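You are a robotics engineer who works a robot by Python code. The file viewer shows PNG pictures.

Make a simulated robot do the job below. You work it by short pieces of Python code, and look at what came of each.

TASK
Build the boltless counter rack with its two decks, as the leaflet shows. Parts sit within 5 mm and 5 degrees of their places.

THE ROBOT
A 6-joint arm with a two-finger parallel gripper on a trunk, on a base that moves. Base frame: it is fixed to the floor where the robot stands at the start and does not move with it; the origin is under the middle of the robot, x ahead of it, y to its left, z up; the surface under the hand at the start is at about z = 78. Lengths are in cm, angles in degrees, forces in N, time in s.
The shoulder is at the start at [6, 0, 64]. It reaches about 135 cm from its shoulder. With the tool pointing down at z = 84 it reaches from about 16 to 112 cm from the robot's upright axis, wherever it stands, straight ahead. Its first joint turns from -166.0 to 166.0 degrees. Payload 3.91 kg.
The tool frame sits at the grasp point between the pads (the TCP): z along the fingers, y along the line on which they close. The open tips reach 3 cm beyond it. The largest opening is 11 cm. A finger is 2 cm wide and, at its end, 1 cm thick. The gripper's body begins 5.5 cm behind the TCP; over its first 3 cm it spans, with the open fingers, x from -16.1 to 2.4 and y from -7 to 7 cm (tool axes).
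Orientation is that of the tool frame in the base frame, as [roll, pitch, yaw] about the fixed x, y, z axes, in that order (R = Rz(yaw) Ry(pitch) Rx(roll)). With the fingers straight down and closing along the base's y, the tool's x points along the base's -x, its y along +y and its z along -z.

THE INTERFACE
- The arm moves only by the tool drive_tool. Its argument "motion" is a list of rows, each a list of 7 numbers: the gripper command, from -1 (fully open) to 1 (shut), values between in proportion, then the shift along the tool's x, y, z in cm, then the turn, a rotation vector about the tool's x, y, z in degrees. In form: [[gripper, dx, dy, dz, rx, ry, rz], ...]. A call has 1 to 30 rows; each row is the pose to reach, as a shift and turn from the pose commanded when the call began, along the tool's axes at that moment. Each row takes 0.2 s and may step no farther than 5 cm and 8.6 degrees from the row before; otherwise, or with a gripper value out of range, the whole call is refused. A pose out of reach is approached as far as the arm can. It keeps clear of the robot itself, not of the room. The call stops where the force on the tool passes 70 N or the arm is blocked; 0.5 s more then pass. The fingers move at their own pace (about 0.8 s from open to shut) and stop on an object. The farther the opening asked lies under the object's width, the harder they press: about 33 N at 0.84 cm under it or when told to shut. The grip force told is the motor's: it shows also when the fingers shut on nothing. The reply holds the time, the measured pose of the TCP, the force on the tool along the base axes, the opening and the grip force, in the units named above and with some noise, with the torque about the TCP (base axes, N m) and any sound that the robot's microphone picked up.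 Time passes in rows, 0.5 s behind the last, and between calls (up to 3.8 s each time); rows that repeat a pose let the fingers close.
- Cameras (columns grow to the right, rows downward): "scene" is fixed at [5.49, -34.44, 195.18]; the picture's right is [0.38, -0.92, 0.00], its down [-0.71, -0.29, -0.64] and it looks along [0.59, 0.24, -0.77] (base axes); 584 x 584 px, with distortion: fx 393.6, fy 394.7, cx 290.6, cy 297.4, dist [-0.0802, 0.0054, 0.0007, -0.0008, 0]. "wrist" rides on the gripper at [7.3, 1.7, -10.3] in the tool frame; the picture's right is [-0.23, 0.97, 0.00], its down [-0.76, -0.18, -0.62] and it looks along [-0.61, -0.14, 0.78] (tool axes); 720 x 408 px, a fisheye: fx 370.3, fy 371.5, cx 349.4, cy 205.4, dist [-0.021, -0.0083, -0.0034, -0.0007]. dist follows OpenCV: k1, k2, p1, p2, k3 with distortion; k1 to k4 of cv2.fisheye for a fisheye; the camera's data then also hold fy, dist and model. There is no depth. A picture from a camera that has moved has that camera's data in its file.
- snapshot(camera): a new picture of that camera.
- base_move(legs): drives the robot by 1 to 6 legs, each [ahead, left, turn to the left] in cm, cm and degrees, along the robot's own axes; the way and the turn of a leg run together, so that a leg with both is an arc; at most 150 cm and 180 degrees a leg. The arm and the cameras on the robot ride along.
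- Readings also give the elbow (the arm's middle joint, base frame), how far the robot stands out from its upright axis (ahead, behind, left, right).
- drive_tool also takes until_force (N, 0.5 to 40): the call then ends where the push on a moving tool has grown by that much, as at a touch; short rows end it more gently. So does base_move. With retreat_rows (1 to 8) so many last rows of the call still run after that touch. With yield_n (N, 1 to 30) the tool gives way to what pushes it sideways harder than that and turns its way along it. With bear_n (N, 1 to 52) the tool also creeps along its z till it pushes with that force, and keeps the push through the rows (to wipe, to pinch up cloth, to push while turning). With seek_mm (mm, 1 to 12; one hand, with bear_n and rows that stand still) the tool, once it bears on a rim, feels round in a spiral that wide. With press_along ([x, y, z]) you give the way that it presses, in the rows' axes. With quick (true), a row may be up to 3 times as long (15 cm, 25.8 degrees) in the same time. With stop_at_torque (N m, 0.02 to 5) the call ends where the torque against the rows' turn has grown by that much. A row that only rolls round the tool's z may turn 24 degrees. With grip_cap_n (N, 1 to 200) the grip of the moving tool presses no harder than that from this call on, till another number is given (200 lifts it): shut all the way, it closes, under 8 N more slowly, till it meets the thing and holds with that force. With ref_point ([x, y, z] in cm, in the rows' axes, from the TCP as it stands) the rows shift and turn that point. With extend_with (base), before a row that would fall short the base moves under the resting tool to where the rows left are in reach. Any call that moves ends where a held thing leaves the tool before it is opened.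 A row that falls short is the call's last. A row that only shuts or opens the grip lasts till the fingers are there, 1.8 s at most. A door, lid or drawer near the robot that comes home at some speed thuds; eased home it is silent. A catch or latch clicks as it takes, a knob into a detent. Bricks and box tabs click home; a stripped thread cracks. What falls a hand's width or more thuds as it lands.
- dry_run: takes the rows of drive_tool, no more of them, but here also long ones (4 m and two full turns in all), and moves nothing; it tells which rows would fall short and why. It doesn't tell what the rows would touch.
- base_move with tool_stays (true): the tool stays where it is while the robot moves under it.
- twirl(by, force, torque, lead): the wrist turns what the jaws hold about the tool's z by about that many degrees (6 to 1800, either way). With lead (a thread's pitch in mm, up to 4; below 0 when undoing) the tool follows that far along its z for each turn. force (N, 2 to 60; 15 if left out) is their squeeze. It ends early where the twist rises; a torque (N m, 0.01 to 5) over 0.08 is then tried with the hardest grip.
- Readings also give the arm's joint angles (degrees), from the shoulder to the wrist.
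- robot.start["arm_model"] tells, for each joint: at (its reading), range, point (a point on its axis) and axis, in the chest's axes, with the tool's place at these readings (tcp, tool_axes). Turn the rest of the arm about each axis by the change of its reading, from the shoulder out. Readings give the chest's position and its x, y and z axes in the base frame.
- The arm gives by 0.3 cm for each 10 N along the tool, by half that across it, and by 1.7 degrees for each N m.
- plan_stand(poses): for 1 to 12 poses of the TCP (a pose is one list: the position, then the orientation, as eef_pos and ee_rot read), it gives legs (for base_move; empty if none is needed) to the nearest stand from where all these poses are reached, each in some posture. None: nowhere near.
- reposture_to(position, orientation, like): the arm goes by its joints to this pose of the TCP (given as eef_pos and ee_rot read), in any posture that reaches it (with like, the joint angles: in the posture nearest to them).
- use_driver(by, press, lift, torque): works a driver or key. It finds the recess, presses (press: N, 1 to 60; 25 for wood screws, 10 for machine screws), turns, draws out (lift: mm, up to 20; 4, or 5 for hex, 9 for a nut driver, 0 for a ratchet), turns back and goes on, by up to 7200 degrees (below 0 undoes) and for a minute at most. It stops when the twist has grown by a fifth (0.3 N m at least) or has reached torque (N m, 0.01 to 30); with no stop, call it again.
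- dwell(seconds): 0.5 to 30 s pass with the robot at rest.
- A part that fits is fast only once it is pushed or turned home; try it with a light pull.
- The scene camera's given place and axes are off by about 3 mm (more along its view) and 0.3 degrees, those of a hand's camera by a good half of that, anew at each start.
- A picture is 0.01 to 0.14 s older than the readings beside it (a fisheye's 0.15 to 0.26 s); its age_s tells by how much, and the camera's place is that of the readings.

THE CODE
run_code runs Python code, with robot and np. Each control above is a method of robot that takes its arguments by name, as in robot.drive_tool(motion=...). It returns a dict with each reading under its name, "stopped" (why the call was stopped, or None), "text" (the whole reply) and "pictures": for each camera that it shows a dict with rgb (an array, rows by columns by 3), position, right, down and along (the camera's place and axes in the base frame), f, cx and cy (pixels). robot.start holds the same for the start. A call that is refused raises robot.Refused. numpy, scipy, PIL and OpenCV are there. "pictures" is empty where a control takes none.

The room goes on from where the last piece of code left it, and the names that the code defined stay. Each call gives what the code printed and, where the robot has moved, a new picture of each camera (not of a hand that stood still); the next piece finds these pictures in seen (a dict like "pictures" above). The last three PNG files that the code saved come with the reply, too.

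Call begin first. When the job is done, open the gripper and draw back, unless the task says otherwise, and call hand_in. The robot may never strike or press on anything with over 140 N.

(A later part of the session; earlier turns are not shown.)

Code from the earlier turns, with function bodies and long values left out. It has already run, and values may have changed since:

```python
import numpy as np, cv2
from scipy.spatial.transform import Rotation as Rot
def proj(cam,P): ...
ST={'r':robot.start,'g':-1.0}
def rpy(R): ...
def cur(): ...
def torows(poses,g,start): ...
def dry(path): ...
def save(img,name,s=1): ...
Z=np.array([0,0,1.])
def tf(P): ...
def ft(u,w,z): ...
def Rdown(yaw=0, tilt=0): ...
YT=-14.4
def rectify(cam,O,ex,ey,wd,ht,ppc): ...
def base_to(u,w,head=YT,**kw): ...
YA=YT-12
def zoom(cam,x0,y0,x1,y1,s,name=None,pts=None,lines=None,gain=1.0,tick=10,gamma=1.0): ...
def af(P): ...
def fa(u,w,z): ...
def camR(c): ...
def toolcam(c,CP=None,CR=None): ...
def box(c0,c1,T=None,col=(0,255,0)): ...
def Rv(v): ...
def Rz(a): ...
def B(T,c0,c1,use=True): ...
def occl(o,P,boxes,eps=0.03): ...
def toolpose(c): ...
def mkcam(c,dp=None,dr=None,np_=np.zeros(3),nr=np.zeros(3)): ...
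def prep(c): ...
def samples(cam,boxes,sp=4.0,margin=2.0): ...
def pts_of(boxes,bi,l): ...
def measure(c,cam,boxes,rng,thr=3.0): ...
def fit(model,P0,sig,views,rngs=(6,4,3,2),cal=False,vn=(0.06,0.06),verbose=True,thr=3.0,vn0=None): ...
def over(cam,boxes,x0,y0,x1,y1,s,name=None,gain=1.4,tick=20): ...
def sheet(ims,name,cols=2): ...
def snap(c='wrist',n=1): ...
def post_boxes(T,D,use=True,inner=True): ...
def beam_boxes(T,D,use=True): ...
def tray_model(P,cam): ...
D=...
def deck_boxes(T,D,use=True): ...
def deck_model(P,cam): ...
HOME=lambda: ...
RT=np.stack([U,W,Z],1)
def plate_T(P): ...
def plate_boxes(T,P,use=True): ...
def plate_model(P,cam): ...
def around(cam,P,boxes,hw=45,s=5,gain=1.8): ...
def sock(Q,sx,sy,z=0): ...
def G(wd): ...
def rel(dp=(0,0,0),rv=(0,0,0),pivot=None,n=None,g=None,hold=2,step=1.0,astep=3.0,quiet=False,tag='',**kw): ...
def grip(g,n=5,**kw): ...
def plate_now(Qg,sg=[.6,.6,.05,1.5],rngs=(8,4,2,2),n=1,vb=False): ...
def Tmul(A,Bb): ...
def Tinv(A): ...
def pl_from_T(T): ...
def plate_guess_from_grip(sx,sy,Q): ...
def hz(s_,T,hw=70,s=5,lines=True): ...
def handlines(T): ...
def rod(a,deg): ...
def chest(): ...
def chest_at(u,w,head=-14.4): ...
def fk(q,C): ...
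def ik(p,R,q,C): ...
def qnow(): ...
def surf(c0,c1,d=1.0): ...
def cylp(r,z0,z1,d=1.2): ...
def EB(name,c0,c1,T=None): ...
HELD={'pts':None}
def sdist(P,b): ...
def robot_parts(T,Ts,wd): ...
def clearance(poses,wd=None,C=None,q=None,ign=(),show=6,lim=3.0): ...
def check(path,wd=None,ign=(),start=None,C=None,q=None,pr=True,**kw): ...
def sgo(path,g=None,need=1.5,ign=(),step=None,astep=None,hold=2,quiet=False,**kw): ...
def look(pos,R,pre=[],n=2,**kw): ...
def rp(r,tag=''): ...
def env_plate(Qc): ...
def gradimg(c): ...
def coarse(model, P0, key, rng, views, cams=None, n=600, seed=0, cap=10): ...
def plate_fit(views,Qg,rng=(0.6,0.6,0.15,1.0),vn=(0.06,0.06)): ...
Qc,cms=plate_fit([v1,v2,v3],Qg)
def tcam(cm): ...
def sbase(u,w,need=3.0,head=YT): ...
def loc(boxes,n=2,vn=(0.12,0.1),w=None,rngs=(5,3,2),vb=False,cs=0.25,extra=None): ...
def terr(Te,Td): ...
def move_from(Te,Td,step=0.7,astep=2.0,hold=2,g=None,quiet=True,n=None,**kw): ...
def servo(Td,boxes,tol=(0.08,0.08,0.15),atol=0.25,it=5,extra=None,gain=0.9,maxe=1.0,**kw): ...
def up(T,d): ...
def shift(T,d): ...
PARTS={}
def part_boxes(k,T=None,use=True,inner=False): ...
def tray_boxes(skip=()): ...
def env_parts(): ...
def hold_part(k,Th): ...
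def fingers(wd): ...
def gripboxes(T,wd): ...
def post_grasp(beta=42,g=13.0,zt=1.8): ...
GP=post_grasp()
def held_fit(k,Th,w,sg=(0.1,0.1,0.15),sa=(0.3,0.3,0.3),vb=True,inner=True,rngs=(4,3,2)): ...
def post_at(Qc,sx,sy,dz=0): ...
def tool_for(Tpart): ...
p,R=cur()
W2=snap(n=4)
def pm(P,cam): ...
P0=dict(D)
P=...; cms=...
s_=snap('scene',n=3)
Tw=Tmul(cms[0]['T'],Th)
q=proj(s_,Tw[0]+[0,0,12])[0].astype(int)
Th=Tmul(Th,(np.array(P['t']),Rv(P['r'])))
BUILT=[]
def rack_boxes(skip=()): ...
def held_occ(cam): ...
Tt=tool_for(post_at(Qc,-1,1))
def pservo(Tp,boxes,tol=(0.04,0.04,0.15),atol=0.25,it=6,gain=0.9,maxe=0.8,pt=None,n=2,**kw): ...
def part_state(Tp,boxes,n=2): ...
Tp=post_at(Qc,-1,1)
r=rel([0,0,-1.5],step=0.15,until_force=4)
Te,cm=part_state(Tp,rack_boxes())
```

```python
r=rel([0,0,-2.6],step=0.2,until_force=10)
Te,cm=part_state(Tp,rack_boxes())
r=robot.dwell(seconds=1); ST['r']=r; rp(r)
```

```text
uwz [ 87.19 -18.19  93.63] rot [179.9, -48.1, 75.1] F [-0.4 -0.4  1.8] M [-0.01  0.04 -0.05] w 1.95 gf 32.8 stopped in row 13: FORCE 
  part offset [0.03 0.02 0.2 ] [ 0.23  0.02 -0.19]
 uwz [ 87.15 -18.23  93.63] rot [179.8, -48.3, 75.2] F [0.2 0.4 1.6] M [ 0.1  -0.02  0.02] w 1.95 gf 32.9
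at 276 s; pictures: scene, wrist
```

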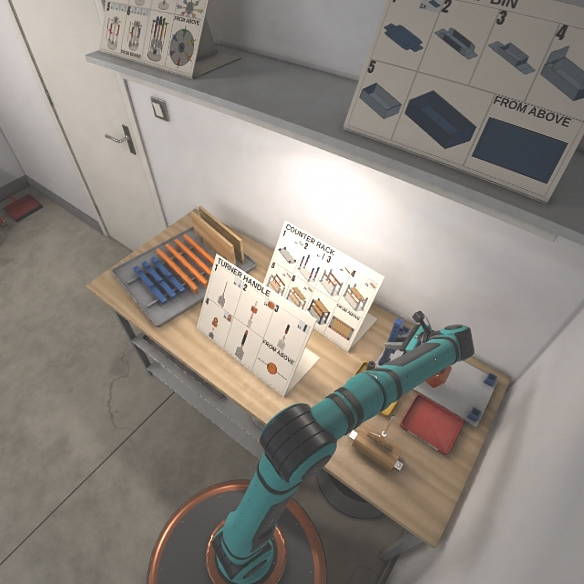

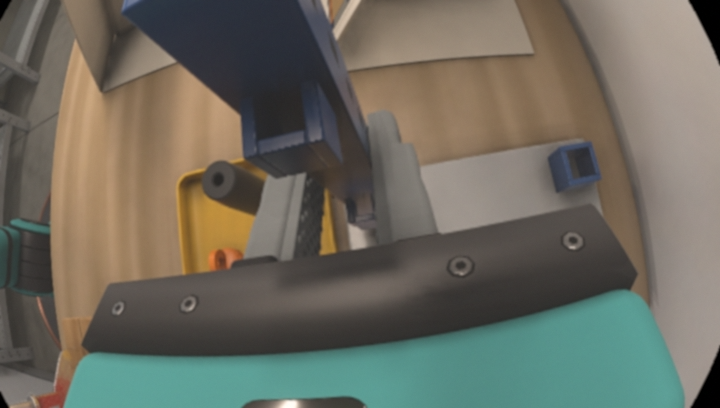

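```python
r=rel([0,0,-1.2],step=0.1,until_force=25)
Te,cm=part_state(Tp,rack_boxes())
Th2,_=held_fit('p0',Th,cm['raw'])
print(r['text'])
```

```text
uwz [ 87.   -18.37  93.48] rot [-179.9, -48.4, 75.0] F [0.7 0.3 2.5] M [0.09 0.08 0.04] w 1.95 gf 32.5 stopped in row 12: FORCE 
  part offset [ 0.04 -0.    0.16] [ 0.57  0.03 -0.1 ]
n 231 med|r| 0.46 inl 0.68
   t [0.025, -0.032, 0.005] +- [0.04, 0.03, 0.02]
   r [-0.086, -0.093, 0.119] +- [0.07, 0.1, 0.17]
clock: 279.3
eef_pos: [79.7, -39.43, 93.48]
ee_rot: [-179.9, -48.4, 75.0]
ft_force: [0.7, 0.1, 2.5]
moment: [0.11, 0.05, 0.04]
gripper_width: 1.95
grip_force: 32.5
joint angles: [18.9, 14.3, 0.0, 94.0, 45.5, 90.0, 64.8]
elbow: [30.56, -25.54, 120.37]
joints allow a turn about the tool's z of: [100.0, -230.0]
robot x, y, heading: [8.31, -13.93, -13.3]
stands out: [81.0, 30.5, 30.5, 30.8]
chest position: [14.44, -15.39, 63.83]
chest axes: [[0.9725, -0.233, -0.0037], [0.233, 0.9725, 0.0009], [0.0034, -0.0017, 1.0]]
stops so far: 1, the hardest at 112 N
stopped in row 12: the force on the tool changed by as much as was asked; the commanded pose now lies on the row's line, as far along as the tool got
at 279 s; pictures: scene, wrist
```

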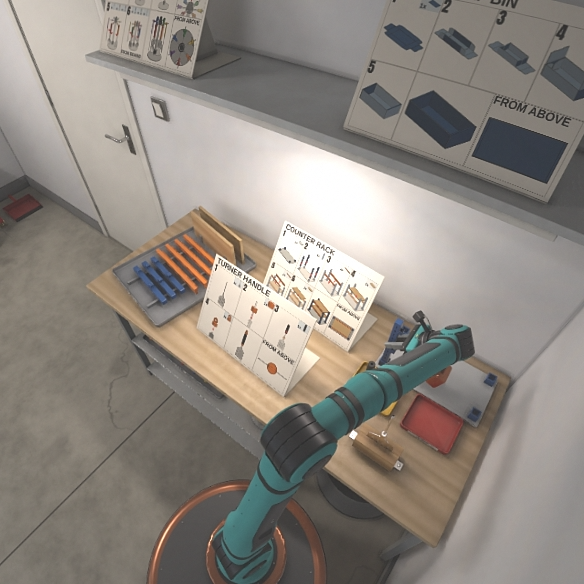

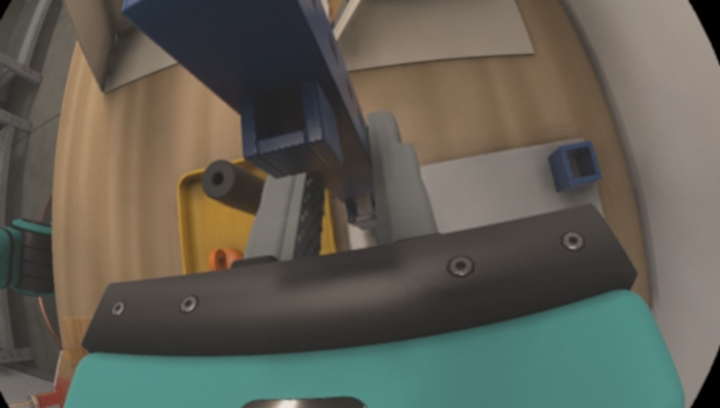

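```python
def release_post(k,Tp,wd=3.6):
    grip(G(wd),4)
    PARTS[k]=Tp; BUILT.append(k); hold_part(None,None)
    p,R=cur(); r=rel(-R[:,2]*6,step=0.6,until_force=6); assert not r['stopped']
release_post('p0',Tp)
va=snap(n=2)
p,R=cur()
vb=look(ft(88,-31,104),Rdown(YT+90,10),pre=[(ft(87,-31,104),R),(ft(84,-33,108),Rdown(YT-90,0)),(ft(82,-35,108),Rdown(YT,0)),(ft(84,-35,108),Rdown(YT+90,10))])
vc=look(ft(90,-33,95),Rdown(YT+90,20))
def built_model(keys):
    def m(P,cam):
        out=plate_model(P,None)
        for k in BUILT:
            T=PARTS[k]
            if k in keys: v=P[k]; T=(T[0]+RT@v[:3],Rv(RT@v[3:])@T[1])
            out+=part_boxes(k,T,inner=True)
        return out
    m.percam=False; return m
def survey(views,keys,sg=[.05,.05,.3,1,1,1.5],plsg=[.1,.1,.05,.15],rngs=(6,4,2,2)):
    P0=dict(Qc); sig={'pl':plsg}
    for k in keys: P0[k]=np.zeros(6); sig[k]=sg[k[0]] if isinstance(sg,dict) else sg
    m=built_model(keys); P,cms,x=fit(m,P0,sig,views,rngs=rngs,vn=(0.08,0.1),thr=2); return P,cms,m(P,None)
P,cms,bx=survey([va,vb,vc],['p0'])
sheet([over(c_,bx,100,0,600,280,1.4) for c_ in cms],'a.png')
```

```text
grip uwz [ 87.   -18.39  93.48] rot [-180.0, -48.4, 75.1] F [ 0.3  0.1 -0.6] M [ 0.04 -0.02 -0.02] w 3.56 gf 0.0  
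 uwz [ 87.15 -22.7   97.6 ] rot [-179.9, -47.6, 74.9] F [ 0.2 -0.6  0.5] M [-0.02 -0.    0.01] w 3.56 gf 0.0  
n 724 med|r| 0.3 inl 0.84
   pl [94.532, -33.106, 79.006, -0.475] +- [0.04, 0.04, 0.04, 0.08]
   p0 [-0.007, -0.006, 0.143, -0.038, 0.081, -0.183] +- [0.04, 0.04, 0.08, 0.19, 0.11, 0.37]
at 309 s; pictures: scene, wrist, a.png
```

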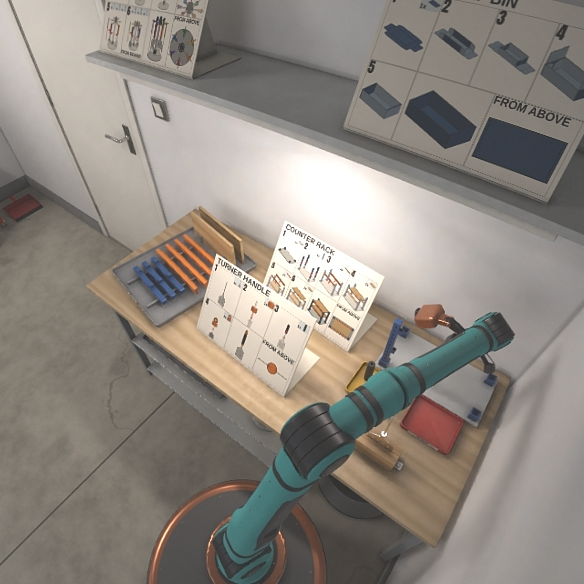

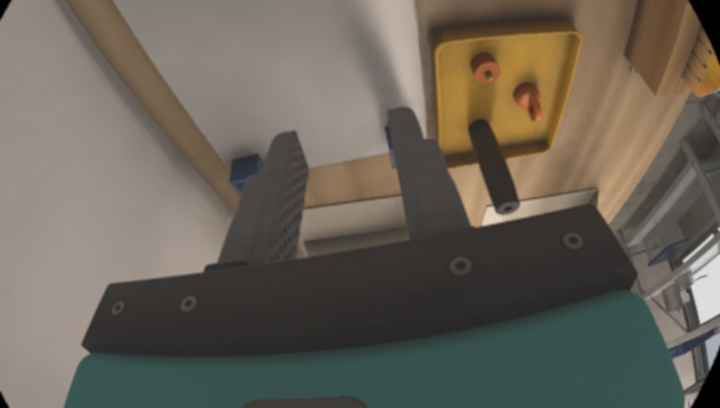

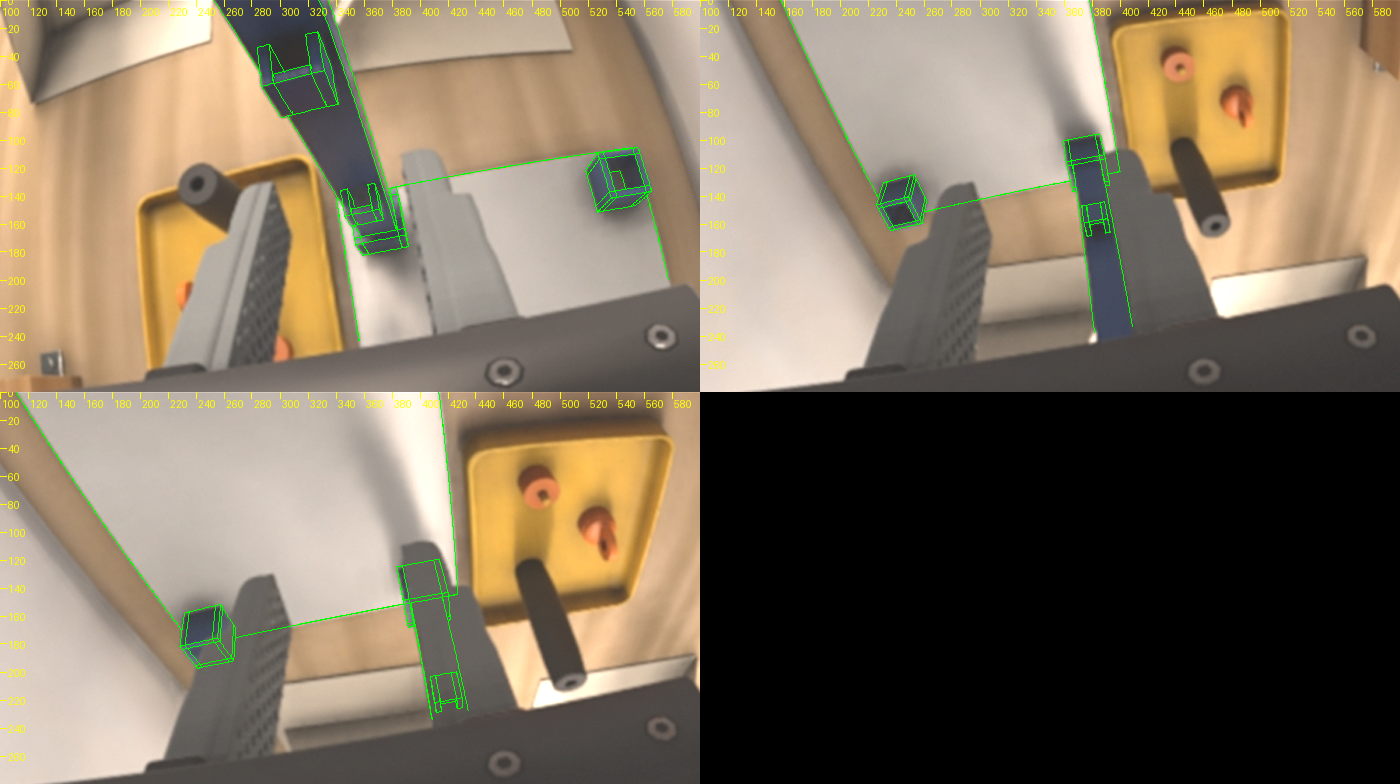

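```python
PZ=0.14
PARTS['p0']=post_at(Qc,-1,1,PZ); env_parts()
def to_tray(pre=[]):
    sgo(pre+[(ft(74,-33,116),Rdown(YT,0)),(ft(62,-14,120),Rdown(YT-45,5))],quiet=True)
    sbase(8,62)
def pick_post(k):
    global Th
    Tg=Tmul(PARTS[k],GP)
    sgo([(Tg[0]*[1,1,0]+[0,0,110],Rdown(YA-80,20)),up(Tg,10)],g=G(2.75),quiet=True)
    Te,cm=loc(tray_boxes(),vb=True); print(terr(Te,up(Tg,10)))
    r=move_from(Te,up(Tg,3.6),until_force=6); assert not r['stopped']
    Te,cm=servo(up(Tg,3.6),tray_boxes(),tol=(0.09,0.12,0.25),atol=0.45,it=3)
    r=move_from(Te,Tg,step=0.5,until_force=5,quiet=False); assert not r['stopped']
    grip(1.0,6)
    Te,cm=loc(tray_boxes(skip=[k]),extra=lambda c:part_boxes(k,use=False)); print('at grasp',terr(Te,Tg))
    Th0=Tmul(Tinv(Te),PARTS[k]); Th0=Tmul((np.array([0,-Tmul(Th0,(np.array([0,0,13.]),np.eye(3)))[0][1],0]),np.eye(3)),Th0)
    r=rel([0,0,3],step=0.5); W1=snap(n=3)
    Th,cm1=held_fit(k,Th0,W1); hold_part(k,Th)
    over(cm1,part_boxes(k,Tmul(cm1['T'],Th),inner=True),100,0,480,280,3,'a.png',gain=1.8)
def carry_post(k,sx,sy):
    global Th
    p,R=cur(); Tt=tool_for(post_at(Qc,sx,sy))
    sgo([(p+[0,0,8],None)],need=0.3,quiet=True)
    if sy>0: sgo([(ft(60,72,112),R),(ft(60,62,124),Tt[1])])
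    else: sgo([(ft(60,72,112),R),(ft(60,68,120),Rdown(YT-90,0)),(ft(60,68,120),Rdown(YT,0)),(ft(60,68,120),Rdown(YT+90,0)),(ft(62,62,124),Tt[1])])
    Th,cm1=held_fit(k,Th,snap(n=3),sg=(.05,.05,.1),sa=(.2,.2,.3)); hold_part(k,Th)
    sbase(11,-12)
to_tray([(ft(90,-35,108),Rdown(YT+90,10)),(ft(82,-35,112),Rdown(YT+90,5))])
pick_post('p1')
```

```text
base uwz [ 58.63  56.72 119.9 ] rot [179.9, 5.3, 119.2] F [0.4 0.8 0.3] M [-0.    0.01 -0.03] w 3.56 gf 0.1  
  base at [ 8.36 60.6   0.  ] -14.6 tcp [ 58.63  56.72 119.9 ]
n 366 med|r| 0.28 inl 0.81
(array([-0.19, -0.05,  0.  ]), array([ 0.08, -0.1 , -0.15]))
  servo err [ 0.15  0.03 -0.14] [ 0.12  0.02 -0.04]
  servo err [ 0.03 -0.06  0.09] [ 0.14 -0.03  0.02]
 uwz [63.48 75.42 82.04] rot [179.9, 42.2, 64.0] F [-0.1  0.1  0.1] M [-0.01 -0.   -0.01] w 2.75 gf 0.0  
grip uwz [63.65 75.43 82.07] rot [179.6, 42.0, 63.7] F [-0.   0.4  0.7] M [-0.06  0.05  0.01] w 1.96 gf 33.4  
at grasp (array([-0.07,  0.02,  0.05]), array([0.07, 0.2 , 0.04]))
 uwz [63.74 75.27 85.05] rot [179.6, 41.7, 63.8] F [ 0.4 -0.2 -1.3] M [ 0.01  0.02 -0.01] w 1.96 gf 32.4  
n 210 med|r| 0.39 inl 0.77
   t [0.011, 0.018, -0.076] +- [0.02, 0.02, 0.02]
   r [-0.152, -0.056, -0.104] +- [0.07, 0.07, 0.17]
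at 337 s; pictures: scene, wrist, a.png
```

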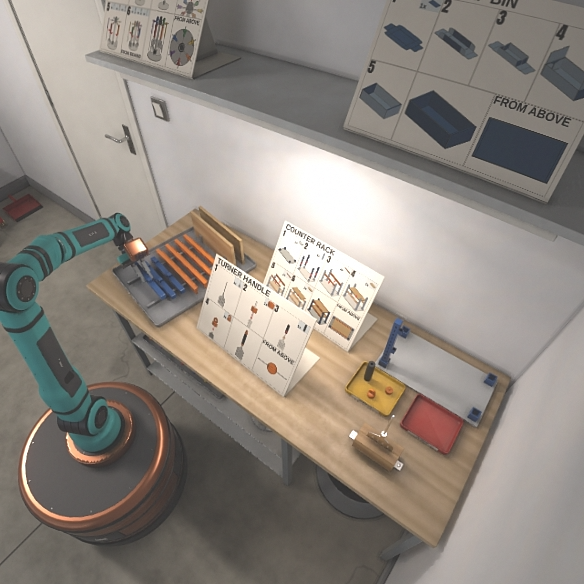

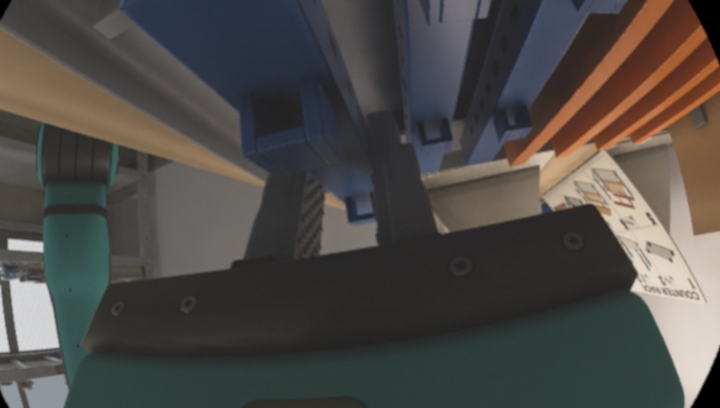

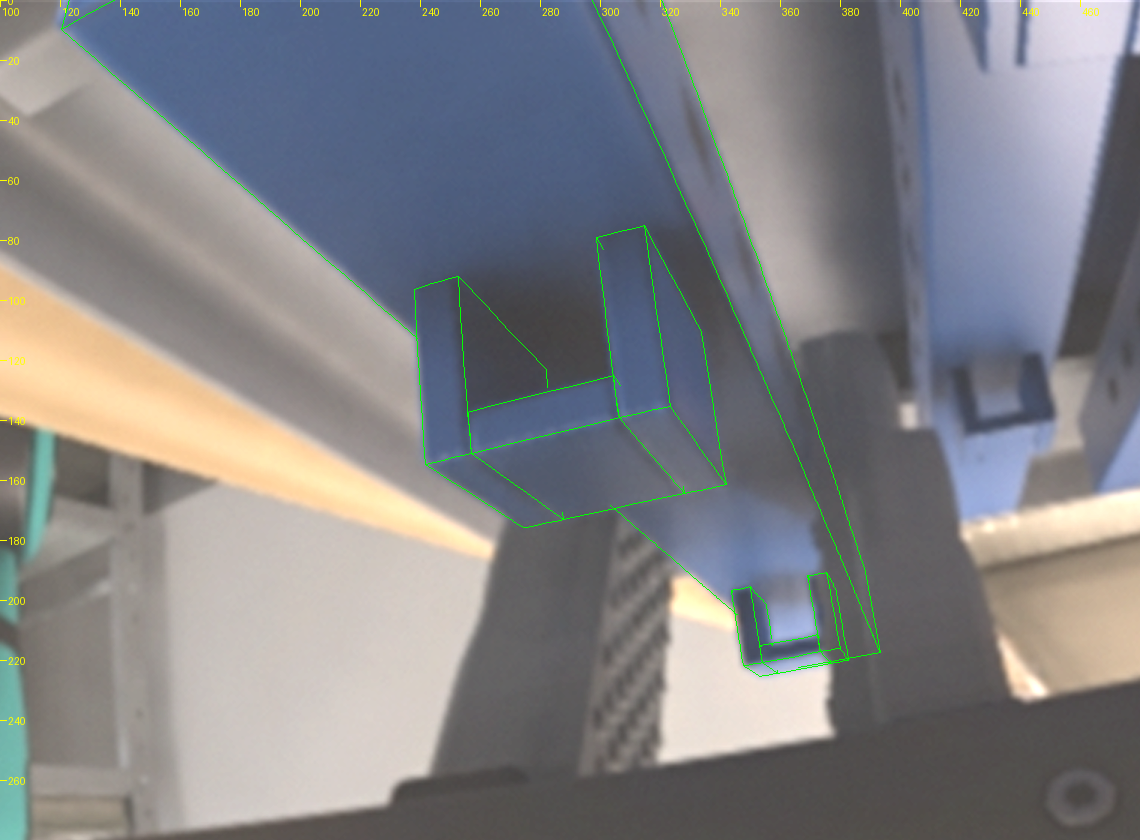

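```python
carry_post('p1',1,1)
Tp=post_at(Qc,1,1); Tt=tool_for(Tp)
path=[(ft(76,-26,120),Tt[1]),shift(Tt,ft(-5,-7,14)),shift(Tt,ft(-3,-1,8))]
sgo(path)
print(check([up(Tt,6),up(Tt,3.5)]))
r=sgo([up(Tt,6)],need=0.5,step=0.5,until_force=4); assert not r['stopped']
Te,cm=loc(rack_boxes(),extra=held_occ,vb=True); print(terr(Te,up(Tt,6)),terr(cur(),Te))
over(cm,rack_boxes()+part_boxes('p1',Tmul(Te,Th),inner=True),60,0,660,300,2.3,'a.png')
```

```text
uwz [ 59.98  61.92 124.02] rot [180.0, -47.9, 75.0] F [-0.   0.  -1.3] M [0.01 0.01 0.01] w 1.96 gf 32.9  
n 226 med|r| 0.26 inl 0.83
   t [-0.001, 0.007, 0.004] +- [0.02, 0.02, 0.02]
   r [0.01, -0.007, -0.107] +- [0.07, 0.07, 0.17]
base uwz [ 62.51  -9.54 124.06] rot [179.9, -47.9, 75.1] F [-0.7 -0.1 -2.2] M [ 0.   -0.01  0.  ] w 1.96 gf 33.0  
  base at [ 11.11 -11.32   0.  ] -14.6 tcp [ 62.51  -9.54 124.06]
Traceback (most recent call last):
  File "code54", line 5, in <module>
    sgo(path)
    ~~~^^^^^^
RuntimeError: unsafe path {'min': 3.9, 'near': [], 'marg': 0.4, 'err': 0.0, 'jump': 1.7, 'q': array([15.83, 26.23, 68.82, 46.31, 98.06, 75.61]), 'j5min': 98}
at 349 s; pictures: scene, wrist
```

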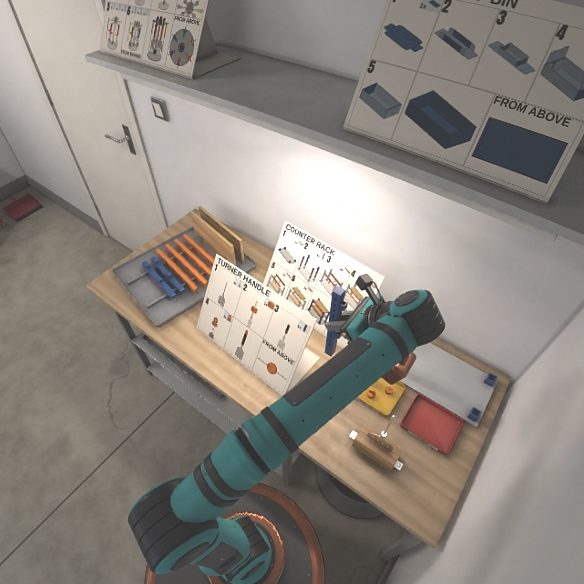

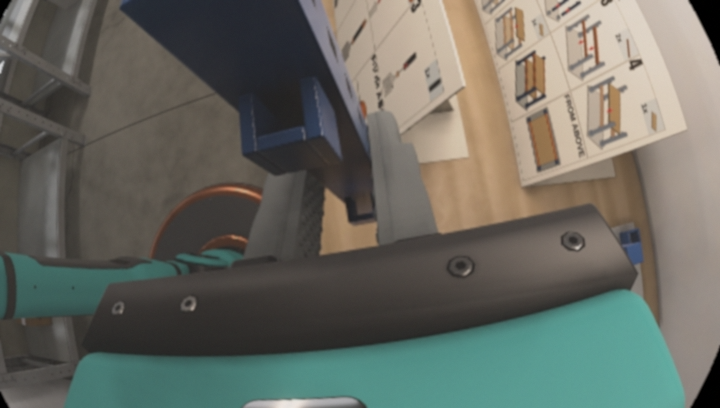

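```python
path=[(ft(74,-14,117),Tt[1]),(ft(79,-25,112),Tt[1]),shift(Tt,ft(-5,-7,14)),shift(Tt,ft(-3,-1,8))]
print(check(path))
sgo(path)
print(check([up(Tt,6),up(Tt,3.5)]))
r=sgo([up(Tt,6)],need=0.5,step=0.5,until_force=4); assert not r['stopped']
Te,cm=loc(rack_boxes(),extra=held_occ,vb=True); print(terr(Te,up(Tt,6)),terr(cur(),Te))
over(cm,rack_boxes()+part_boxes('p1',Tmul(Te,Th),inner=True),60,0,660,300,2.3,'a.png')
```

```text
chk n 30 {'min': 3.7, 'near': [], 'marg': 6.5, 'err': 0.0, 'jump': 2.5, 'q': array([15.83, 26.23, 68.82, 46.31, 98.06, 75.61]), 'j5min': 98}
{'min': 3.7, 'near': [], 'marg': 6.5, 'err': 0.0, 'jump': 2.5, 'q': array([15.83, 26.23, 68.82, 46.31, 98.06, 75.61]), 'j5min': 98}
 uwz [ 99.23 -19.28 101.33] rot [179.9, -47.9, 75.1] F [ 0.   0.  -1.6] M [ 0.   -0.01  0.  ] w 1.96 gf 33.7  
  chk n 4 {'min': 0.5, 'near': [(0.5, 'held', 'sock11', 3), (0.9, 'body', 'backwall', 2), (1.8, 'wrist', 'backwall', 3), (2.7, 'housing', 'backwall', 1), (2.8, 'cam', 'backwall', 2)], 'marg': 17.7, 'err': 0.0, 'jump': 1.5, 'q': array([14.7 , 28.83, 69.11, 46.26, 95.12, 74.15]), 'j5min': 95}
{'min': 0.5, 'near': [(0.5, 'held', 'sock11', 3), (0.9, 'body', 'backwall', 2), (1.8, 'wrist', 'backwall', 3), (2.7, 'housing', 'backwall', 1), (2.8, 'cam', 'backwall', 2)], 'marg': 17.7, 'err': 0.0, 'jump': 1.5, 'q': array([14.7 , 28.83, 69.11, 46.26, 95.12, 74.15]), 'j5min': 95}
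  near [(0.9, 'body', 'backwall', 1), (1.9, 'wrist', 'backwall', 1), (2.7, 'housing', 'backwall', 1), (2.8, 'cam', 'backwall', 1)]
 uwz [102.18 -18.39  99.11] rot [179.9, -47.9, 75.1] F [ 0.2 -0.5 -1.6] M [-0.04  0.02  0.  ] w 1.96 gf 33.3  
n 237 med|r| 0.31 inl 0.84
(array([-0.09,  0.03,  0.18]), array([ 0.07, -0.08,  0.01])) (array([ 0.02, -0.02,  0.01]), array([0.07, 0.04, 0.16]))
at 358 s; pictures: scene, wrist, a.png
```

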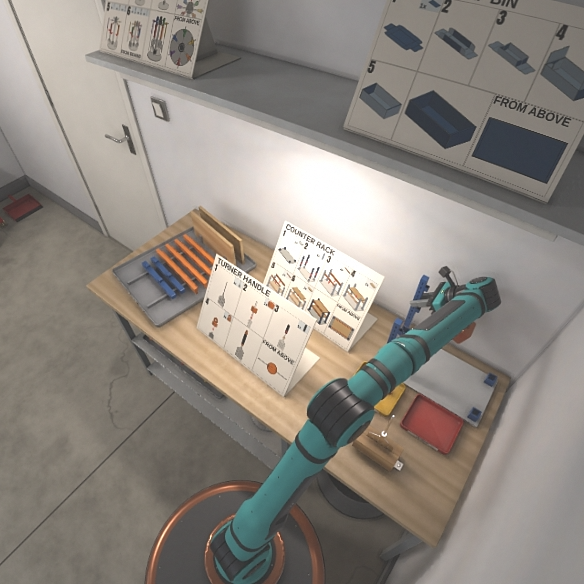

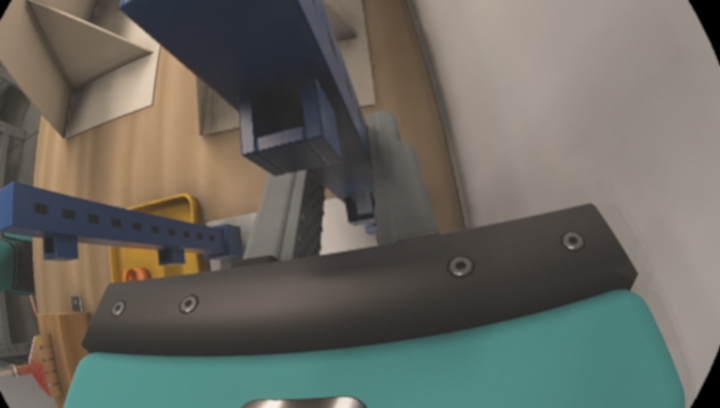

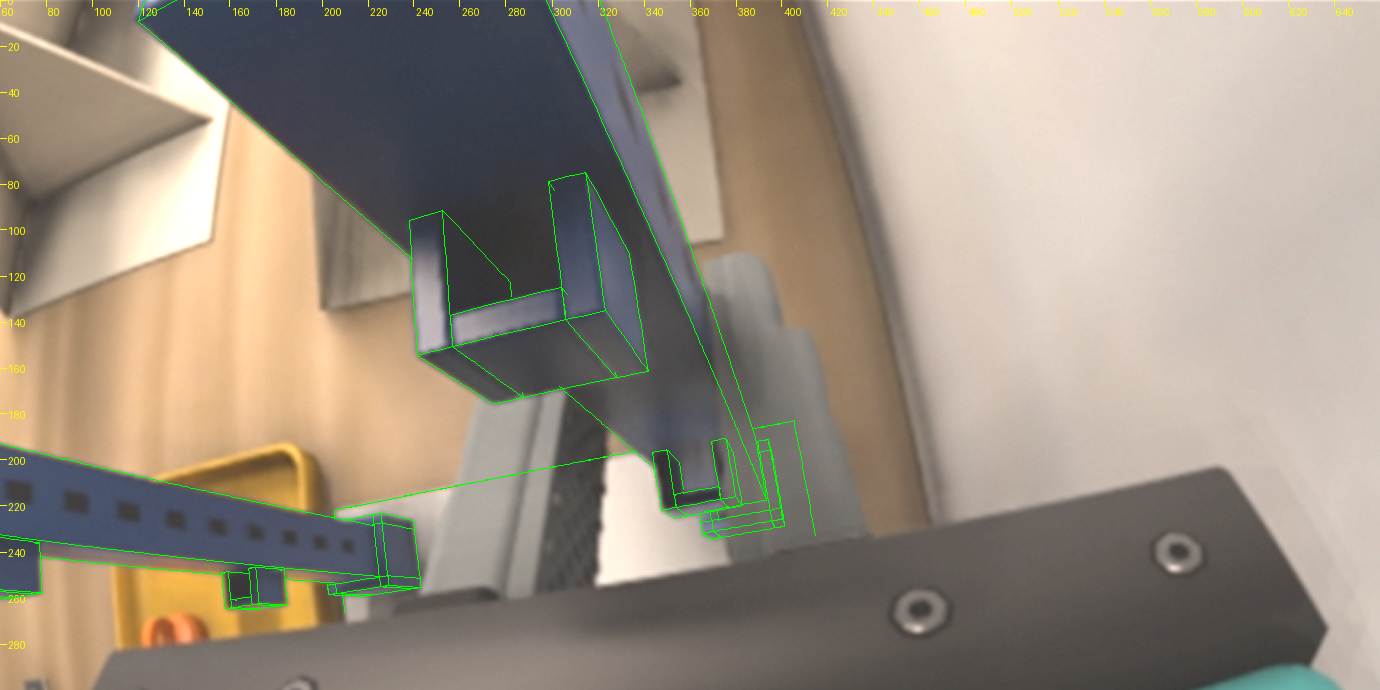

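```python
def tservo(Tp,boxes,tol=(0.05,0.05,0.2),it=5,gain=0.8,pt=(0,0,0),n=2,atol=0.6,**kw):
    O=(np.array(pt,float),np.eye(3))
    for i in range(it+1):
        Te,cm=loc(boxes,extra=held_occ,n=n); e,a=terr(Tmul(Tmul(Te,HELD['T']),O),Tmul(Tp,O)); print('  part err',e,a)
        if ((np.abs(e)<tol).all() and np.abs(a).max()<atol) or i==it: break
        assert np.abs(e).max()<0.8 and np.abs(a).max()<2.5
        e=e*(np.abs(e)>np.array(tol)*0.6); a=a*(np.abs(a)>atol*0.8)
        r=rel(RT@e*gain,rv=RT@a*0.6,pivot=cur()[0]+(Tmul(Tmul(Te,HELD['T']),O)[0]-Te[0]),n=2,quiet=True,**kw)
        if r['stopped']: raise RuntimeError('stopped in servo')
    return Te,cm
def insert_post(Tp,Te):
    r=move_from(Te,(tool_for(up(Tp,3.7))[0],Te[1]),until_force=4); assert not r['stopped']
    Te,cm=tservo(up(Tp,3.6),rack_boxes())
    r=rel([0,0,-1.6],step=0.15,until_force=4)
    Te,cm=part_state(Tp,rack_boxes()); dz=Tmul(Te,HELD['T'])[0][2]-Tp[0][2]
    if r['stopped'] or dz>2.4: print('not in'); return False
    r=rel([0,0,-3.2],step=0.2,until_force=20)
    Te,cm=part_state(Tp,rack_boxes()); dz=Tmul(Te,HELD['T'])[0][2]-Tp[0][2]
    return dz<0.35
ok=insert_post(Tp,Te); print(ok)
```

```text
part err [ 0.06 -0.03 -0.28] [ 0.03 -0.13 -0.45]
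  part err [ 0.09 -0.1   0.11] [-0.02 -0.16 -0.63]
  part err [ 0.01 -0.    0.2 ] [-0.02 -0.17 -0.07]
 uwz [102.09 -18.45  95.21] rot [-179.9, -48.0, 75.0] F [ 0.1  0.1 -1.4] M [-0.03  0.    0.04] w 1.96 gf 33.1  
  part offset [ 0.01 -0.03  1.89] [ 0.09  0.15 -0.03]
 uwz [102.07 -18.5   93.4 ] rot [179.7, -48.5, 75.3] F [-0.1  0.1  1.7] M [ 0.02  0.14 -0.01] w 1.96 gf 32.8 stopped in row 16: FORCE 
  part offset [ 0.14 -0.02  0.3 ] [ 0.63 -0.05  0.1 ]
True
at 367 s; pictures: scene, wrist
```

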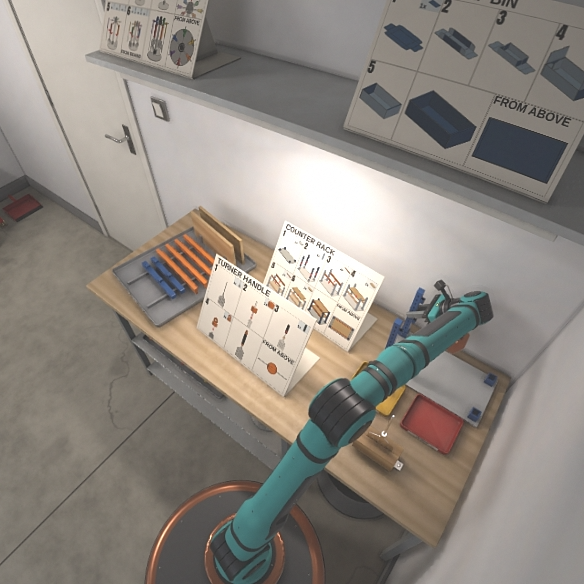

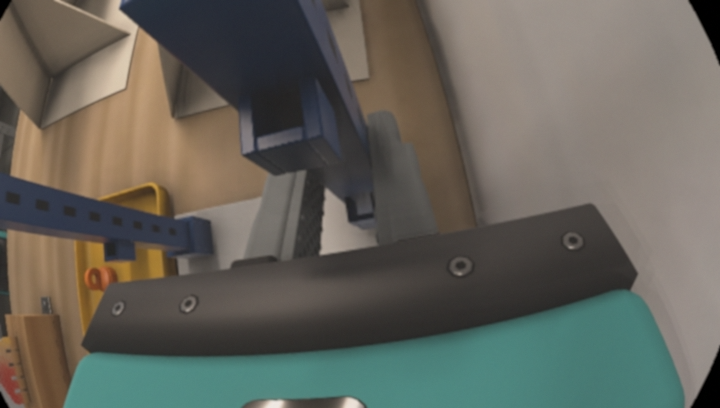

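```python
release_post('p1',post_at(Qc,1,1,PZ))
va=snap(n=2)
r=rel(ft(-3,-1,1),step=0.6,until_force=6)
p,R=cur()
vb=look(ft(94.5,-26,103),R)
P,cms,bx=survey([va,vb],['p0','p1'])
sheet([over(c_,bx,60,0,660,280,2) for c_ in cms],'b.png',1)
to_tray([(ft(90,-32,110),R),(ft(84,-33,112),Rdown(YT-90,0))])
pick_post('p2')
```

```text
grip uwz [102.06 -18.43  93.4 ] rot [179.3, -48.2, 75.6] F [-0.4  0.   0.2] M [-0.02 -0.04 -0.02] w 3.57 gf 0.0  
 uwz [102.06 -22.92  97.43] rot [179.3, -48.2, 75.6] F [-0.4 -0.1 -0.3] M [ 0.01 -0.02 -0.03] w 3.57 gf 0.0  
 uwz [ 98.9  -24.03  98.44] rot [179.2, -48.2, 75.6] F [-0.3 -0.1 -0.2] M [0.02 0.   0.02] w 3.57 gf 0.1  
n 772 med|r| 0.31 inl 0.81
   pl [94.479, -33.081, 79.039, -0.437] +- [0.04, 0.04, 0.04, 0.09]
   p0 [-0.013, -0.002, 0.045, -0.07, -0.142, 0.319] +- [0.04, 0.04, 0.06, 0.14, 0.16, 0.49]
   p1 [-0.001, 0.013, 0.037, -0.008, -0.034, -0.307] +- [0.03, 0.04, 0.07, 0.15, 0.09, 0.33]
base uwz [ 58.97  60.57 120.26] rot [-179.9, 4.6, 120.7] F [ 0.9 -0.5  0. ] M [0.02 0.01 0.01] w 3.57 gf 0.0  
  base at [ 8.04 63.55  0.  ] -14.4 tcp [ 58.97  60.57 120.26]
n 351 med|r| 0.3 inl 0.81
(array([ 0.03, -0.08,  0.1 ]), array([-0.16,  0.02,  0.05]))
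  servo err [-0.03  0.1  -0.2 ] [ 0.21  0.15 -0.05]
 uwz [67.46 74.62 81.93] rot [-179.9, 42.1, 64.2] F [ 0.2  0.3 -0.1] M [ 0.01 -0.01 -0.03] w 2.76 gf 0.0  
grip uwz [67.46 74.65 81.98] rot [-179.8, 42.1, 64.3] F [-0.2 -0.   0.2] M [ 0.05  0.   -0.01] w 1.98 gf 32.0  
at grasp (array([ 0.08, -0.01,  0.21]), array([-0.02, -0.29,  0.01]))
 uwz [67.47 74.49 84.8 ] rot [-179.8, 42.1, 64.3] F [ 0.2 -0.  -1.2] M [ 0.02 -0.    0.02] w 1.98 gf 32.8  
n 227 med|r| 0.44 inl 0.68
   t [0.008, 0.039, -0.035] +- [0.02, 0.02, 0.02]
   r [-0.082, 0.0, -0.102] +- [0.07, 0.07, 0.18]
at 403 s; pictures: scene, wrist, b.png, a.png
```

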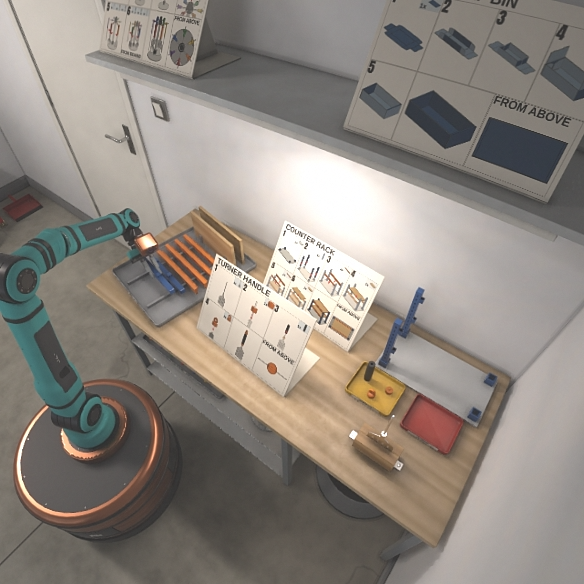

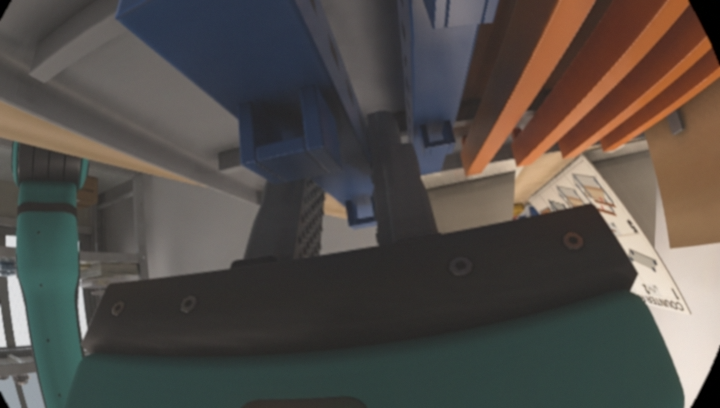

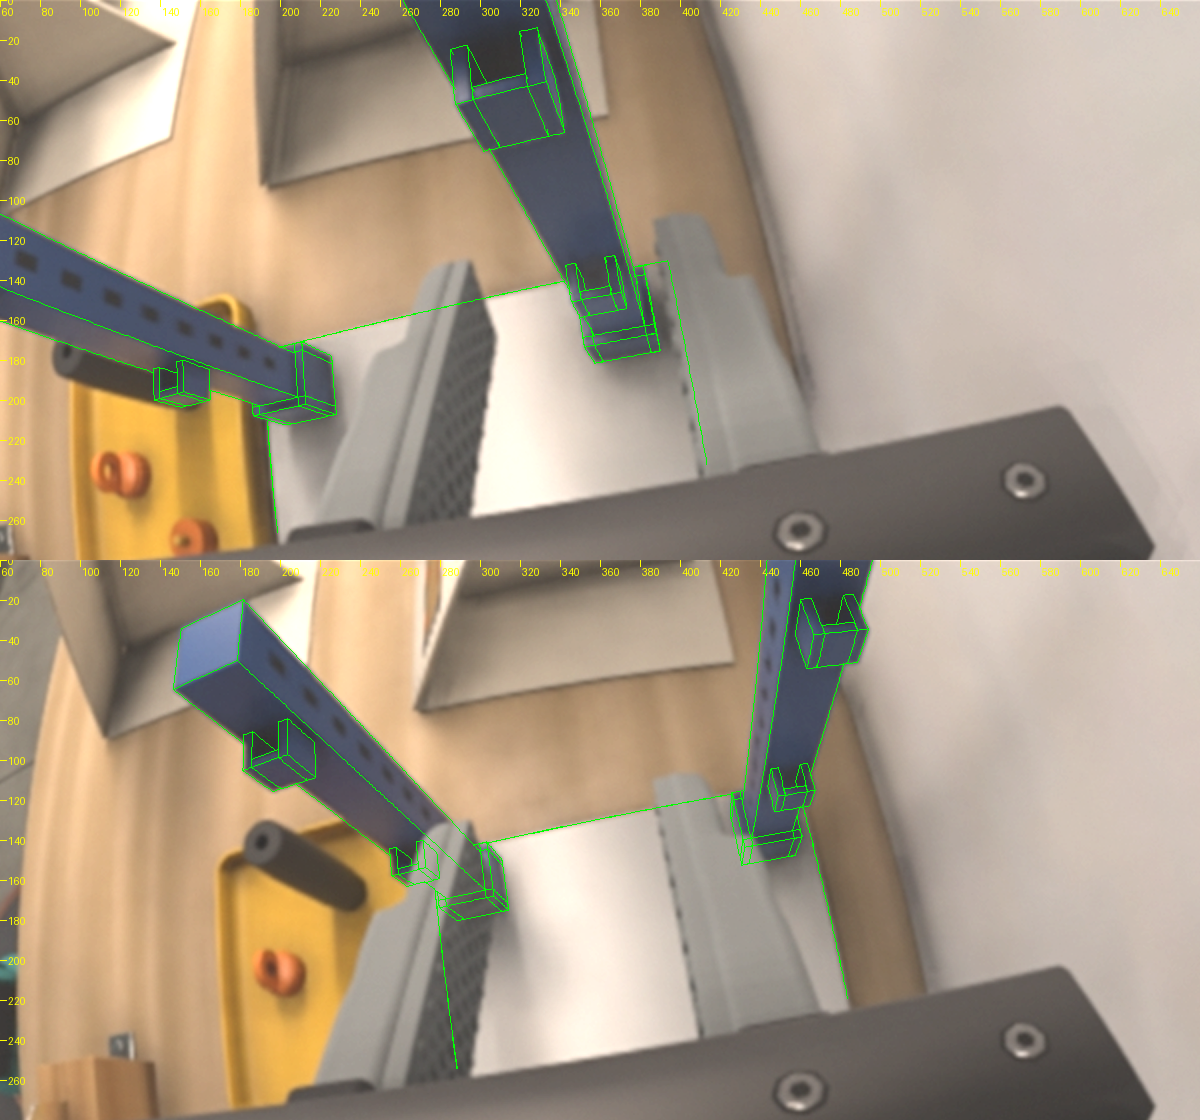

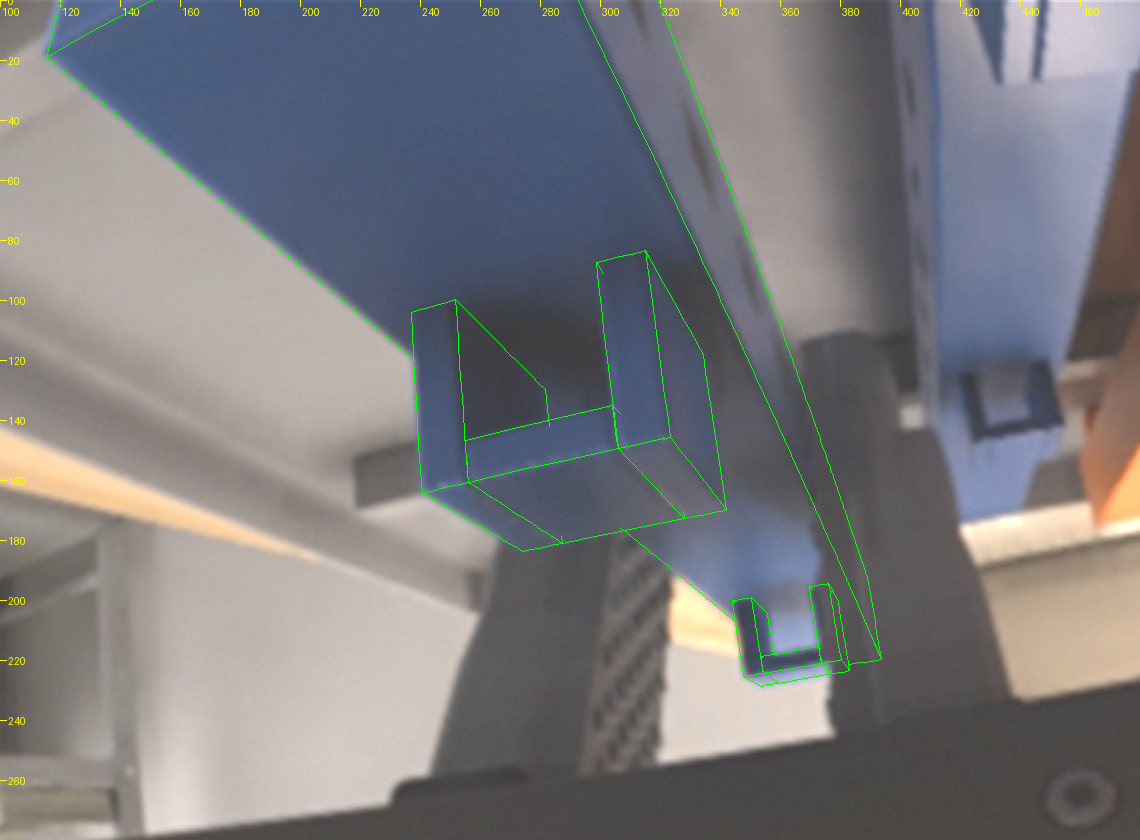

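```python
carry_post('p2',1,-1)
Tp=post_at(Qc,1,-1); Tt=tool_for(Tp)
path=[(ft(72,-38,123),Tt[1]),(ft(80,-43,114),Tt[1]),shift(Tt,ft(-6,3,13)),shift(Tt,ft(-3,1,8))]
print(check(path))
sgo(path)
check([up(Tt,6),up(Tt,3.5),up(Tt,0.2)],ign=[('held','sock'),('held','plate'),('held','table')])
r=sgo([up(Tt,6)],need=0.5,step=0.5,until_force=4); assert not r['stopped']
Te,cm=loc(rack_boxes(),extra=held_occ,vb=True); print(terr(Te,up(Tt,6)),terr(cur(),Te))
over(cm,rack_boxes()+part_boxes('p2',Tmul(Te,Th),inner=True),60,0,660,300,2.3,'a.png')
```

```text
uwz [ 61.88  62.16 123.82] rot [179.8, -48.1, -104.3] F [ 0.4 -0.4 -1.1] M [0.05 0.02 0.02] w 1.98 gf 32.9  
n 228 med|r| 0.25 inl 0.82
   t [-0.002, -0.014, 0.028] +- [0.02, 0.02, 0.01]
   r [-0.053, 0.002, 0.149] +- [0.06, 0.07, 0.16]
base uwz [ 64.38 -12.3  123.87] rot [179.8, -48.1, -104.3] F [ 0.1 -0.2 -1.6] M [ 0.03 -0.01 -0.01] w 1.98 gf 33.0  
  base at [ 10.64 -11.     0.  ] -14.5 tcp [ 64.38 -12.3  123.87]
  chk n 34 {'min': 3.9, 'near': [], 'marg': 7.8, 'err': 0.0, 'jump': 2.2, 'q': array([ 14.03,  26.04,  69.11, -47.9 ,  76.2 , -95.77]), 'j5min': 76}
{'min': 3.9, 'near': [], 'marg': 7.8, 'err': 0.0, 'jump': 2.2, 'q': array([ 14.03,  26.04,  69.11, -47.9 ,  76.2 , -95.77]), 'j5min': 76}
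 uwz [ 98.96 -47.24 101.36] rot [179.8, -48.1, -104.3] F [ 0.1 -0.4 -1.7] M [-0.01 -0.    0.02] w 1.98 gf 32.7  
  chk n 6 {'min': 0.9, 'near': [(0.9, 'body', 'backwall', 1), (2.5, 'wrist', 'backwall', 1), (2.6, 'housing', 'backwall', 2), (2.9, 'flange', 'backwall', 1)], 'marg': 38.9, 'err': 0.0, 'jump': 1.8, 'q': array([ 14.06,  29.62,  71.32, -49.22,  72.23, -91.13]), 'j5min': 72}
  near [(0.9, 'body', 'backwall', 1), (2.5, 'wrist', 'backwall', 1), (2.6, 'housing', 'backwall', 1), (2.9, 'flange', 'backwall', 1)]
 uwz [102.21 -47.96  99.05] rot [179.8, -48.1, -104.3] F [ 0.1 -0.2 -1.2] M [-0.02  0.    0.03] w 1.98 gf 32.8  
n 135 med|r| 0.23 inl 0.9
(array([-0.33,  0.07,  0.16]), array([ 0.18,  0.02, -0.19])) (array([ 0.14, -0.23,  0.03]), array([-0.04, -0.02,  0.08]))
at 433 s; pictures: scene, wrist, a.png
```

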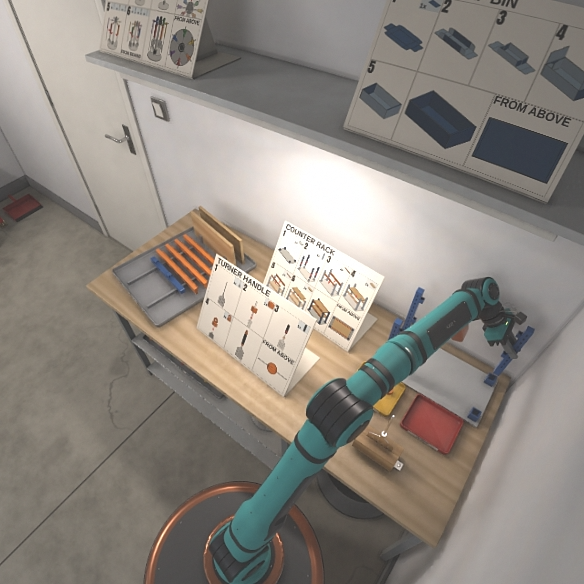

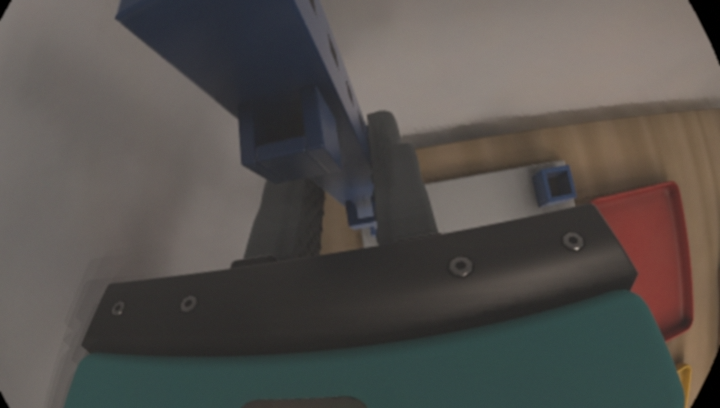

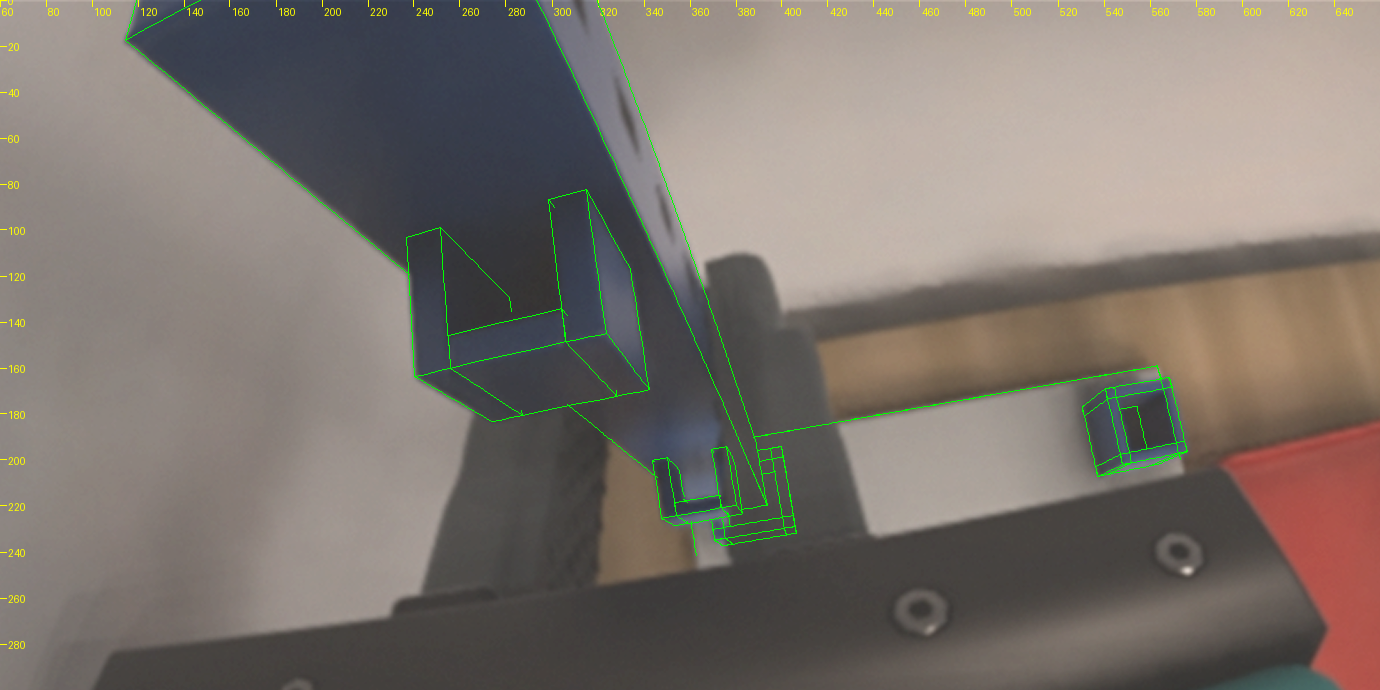

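```python
ok=insert_post(Tp,Te); print(ok)
```

```text
part err [-0.07  0.03 -0.35] [ 0.27  0.06 -0.14]
  part err [0.04 0.07 0.02] [ 0.18 -0.01 -0.16]
  part err [ 0.01 -0.09  0.14] [ 0.27 -0.02 -0.15]
  part err [-0.04  0.04 -0.02] [ 0.27  0.1  -0.14]
 uwz [101.74 -48.04  95.2 ] rot [179.8, -48.1, -104.3] F [-0.2 -0.2 -1.5] M [0.03 0.03 0.01] w 1.98 gf 32.7  
  part offset [ 0.02 -0.02  2.02] [-0.34 -0.01  0.19]
 uwz [101.96 -47.84  93.46] rot [179.6, -48.6, -104.1] F [ 0.7 -0.7  2.2] M [-0.04 -0.05  0.04] w 1.98 gf 32.4 stopped in row 16: FORCE 
  part offset [ 0.12 -0.02  0.37] [-0.68  0.08  0.16]
False
at 444 s; pictures: scene, wrist
```

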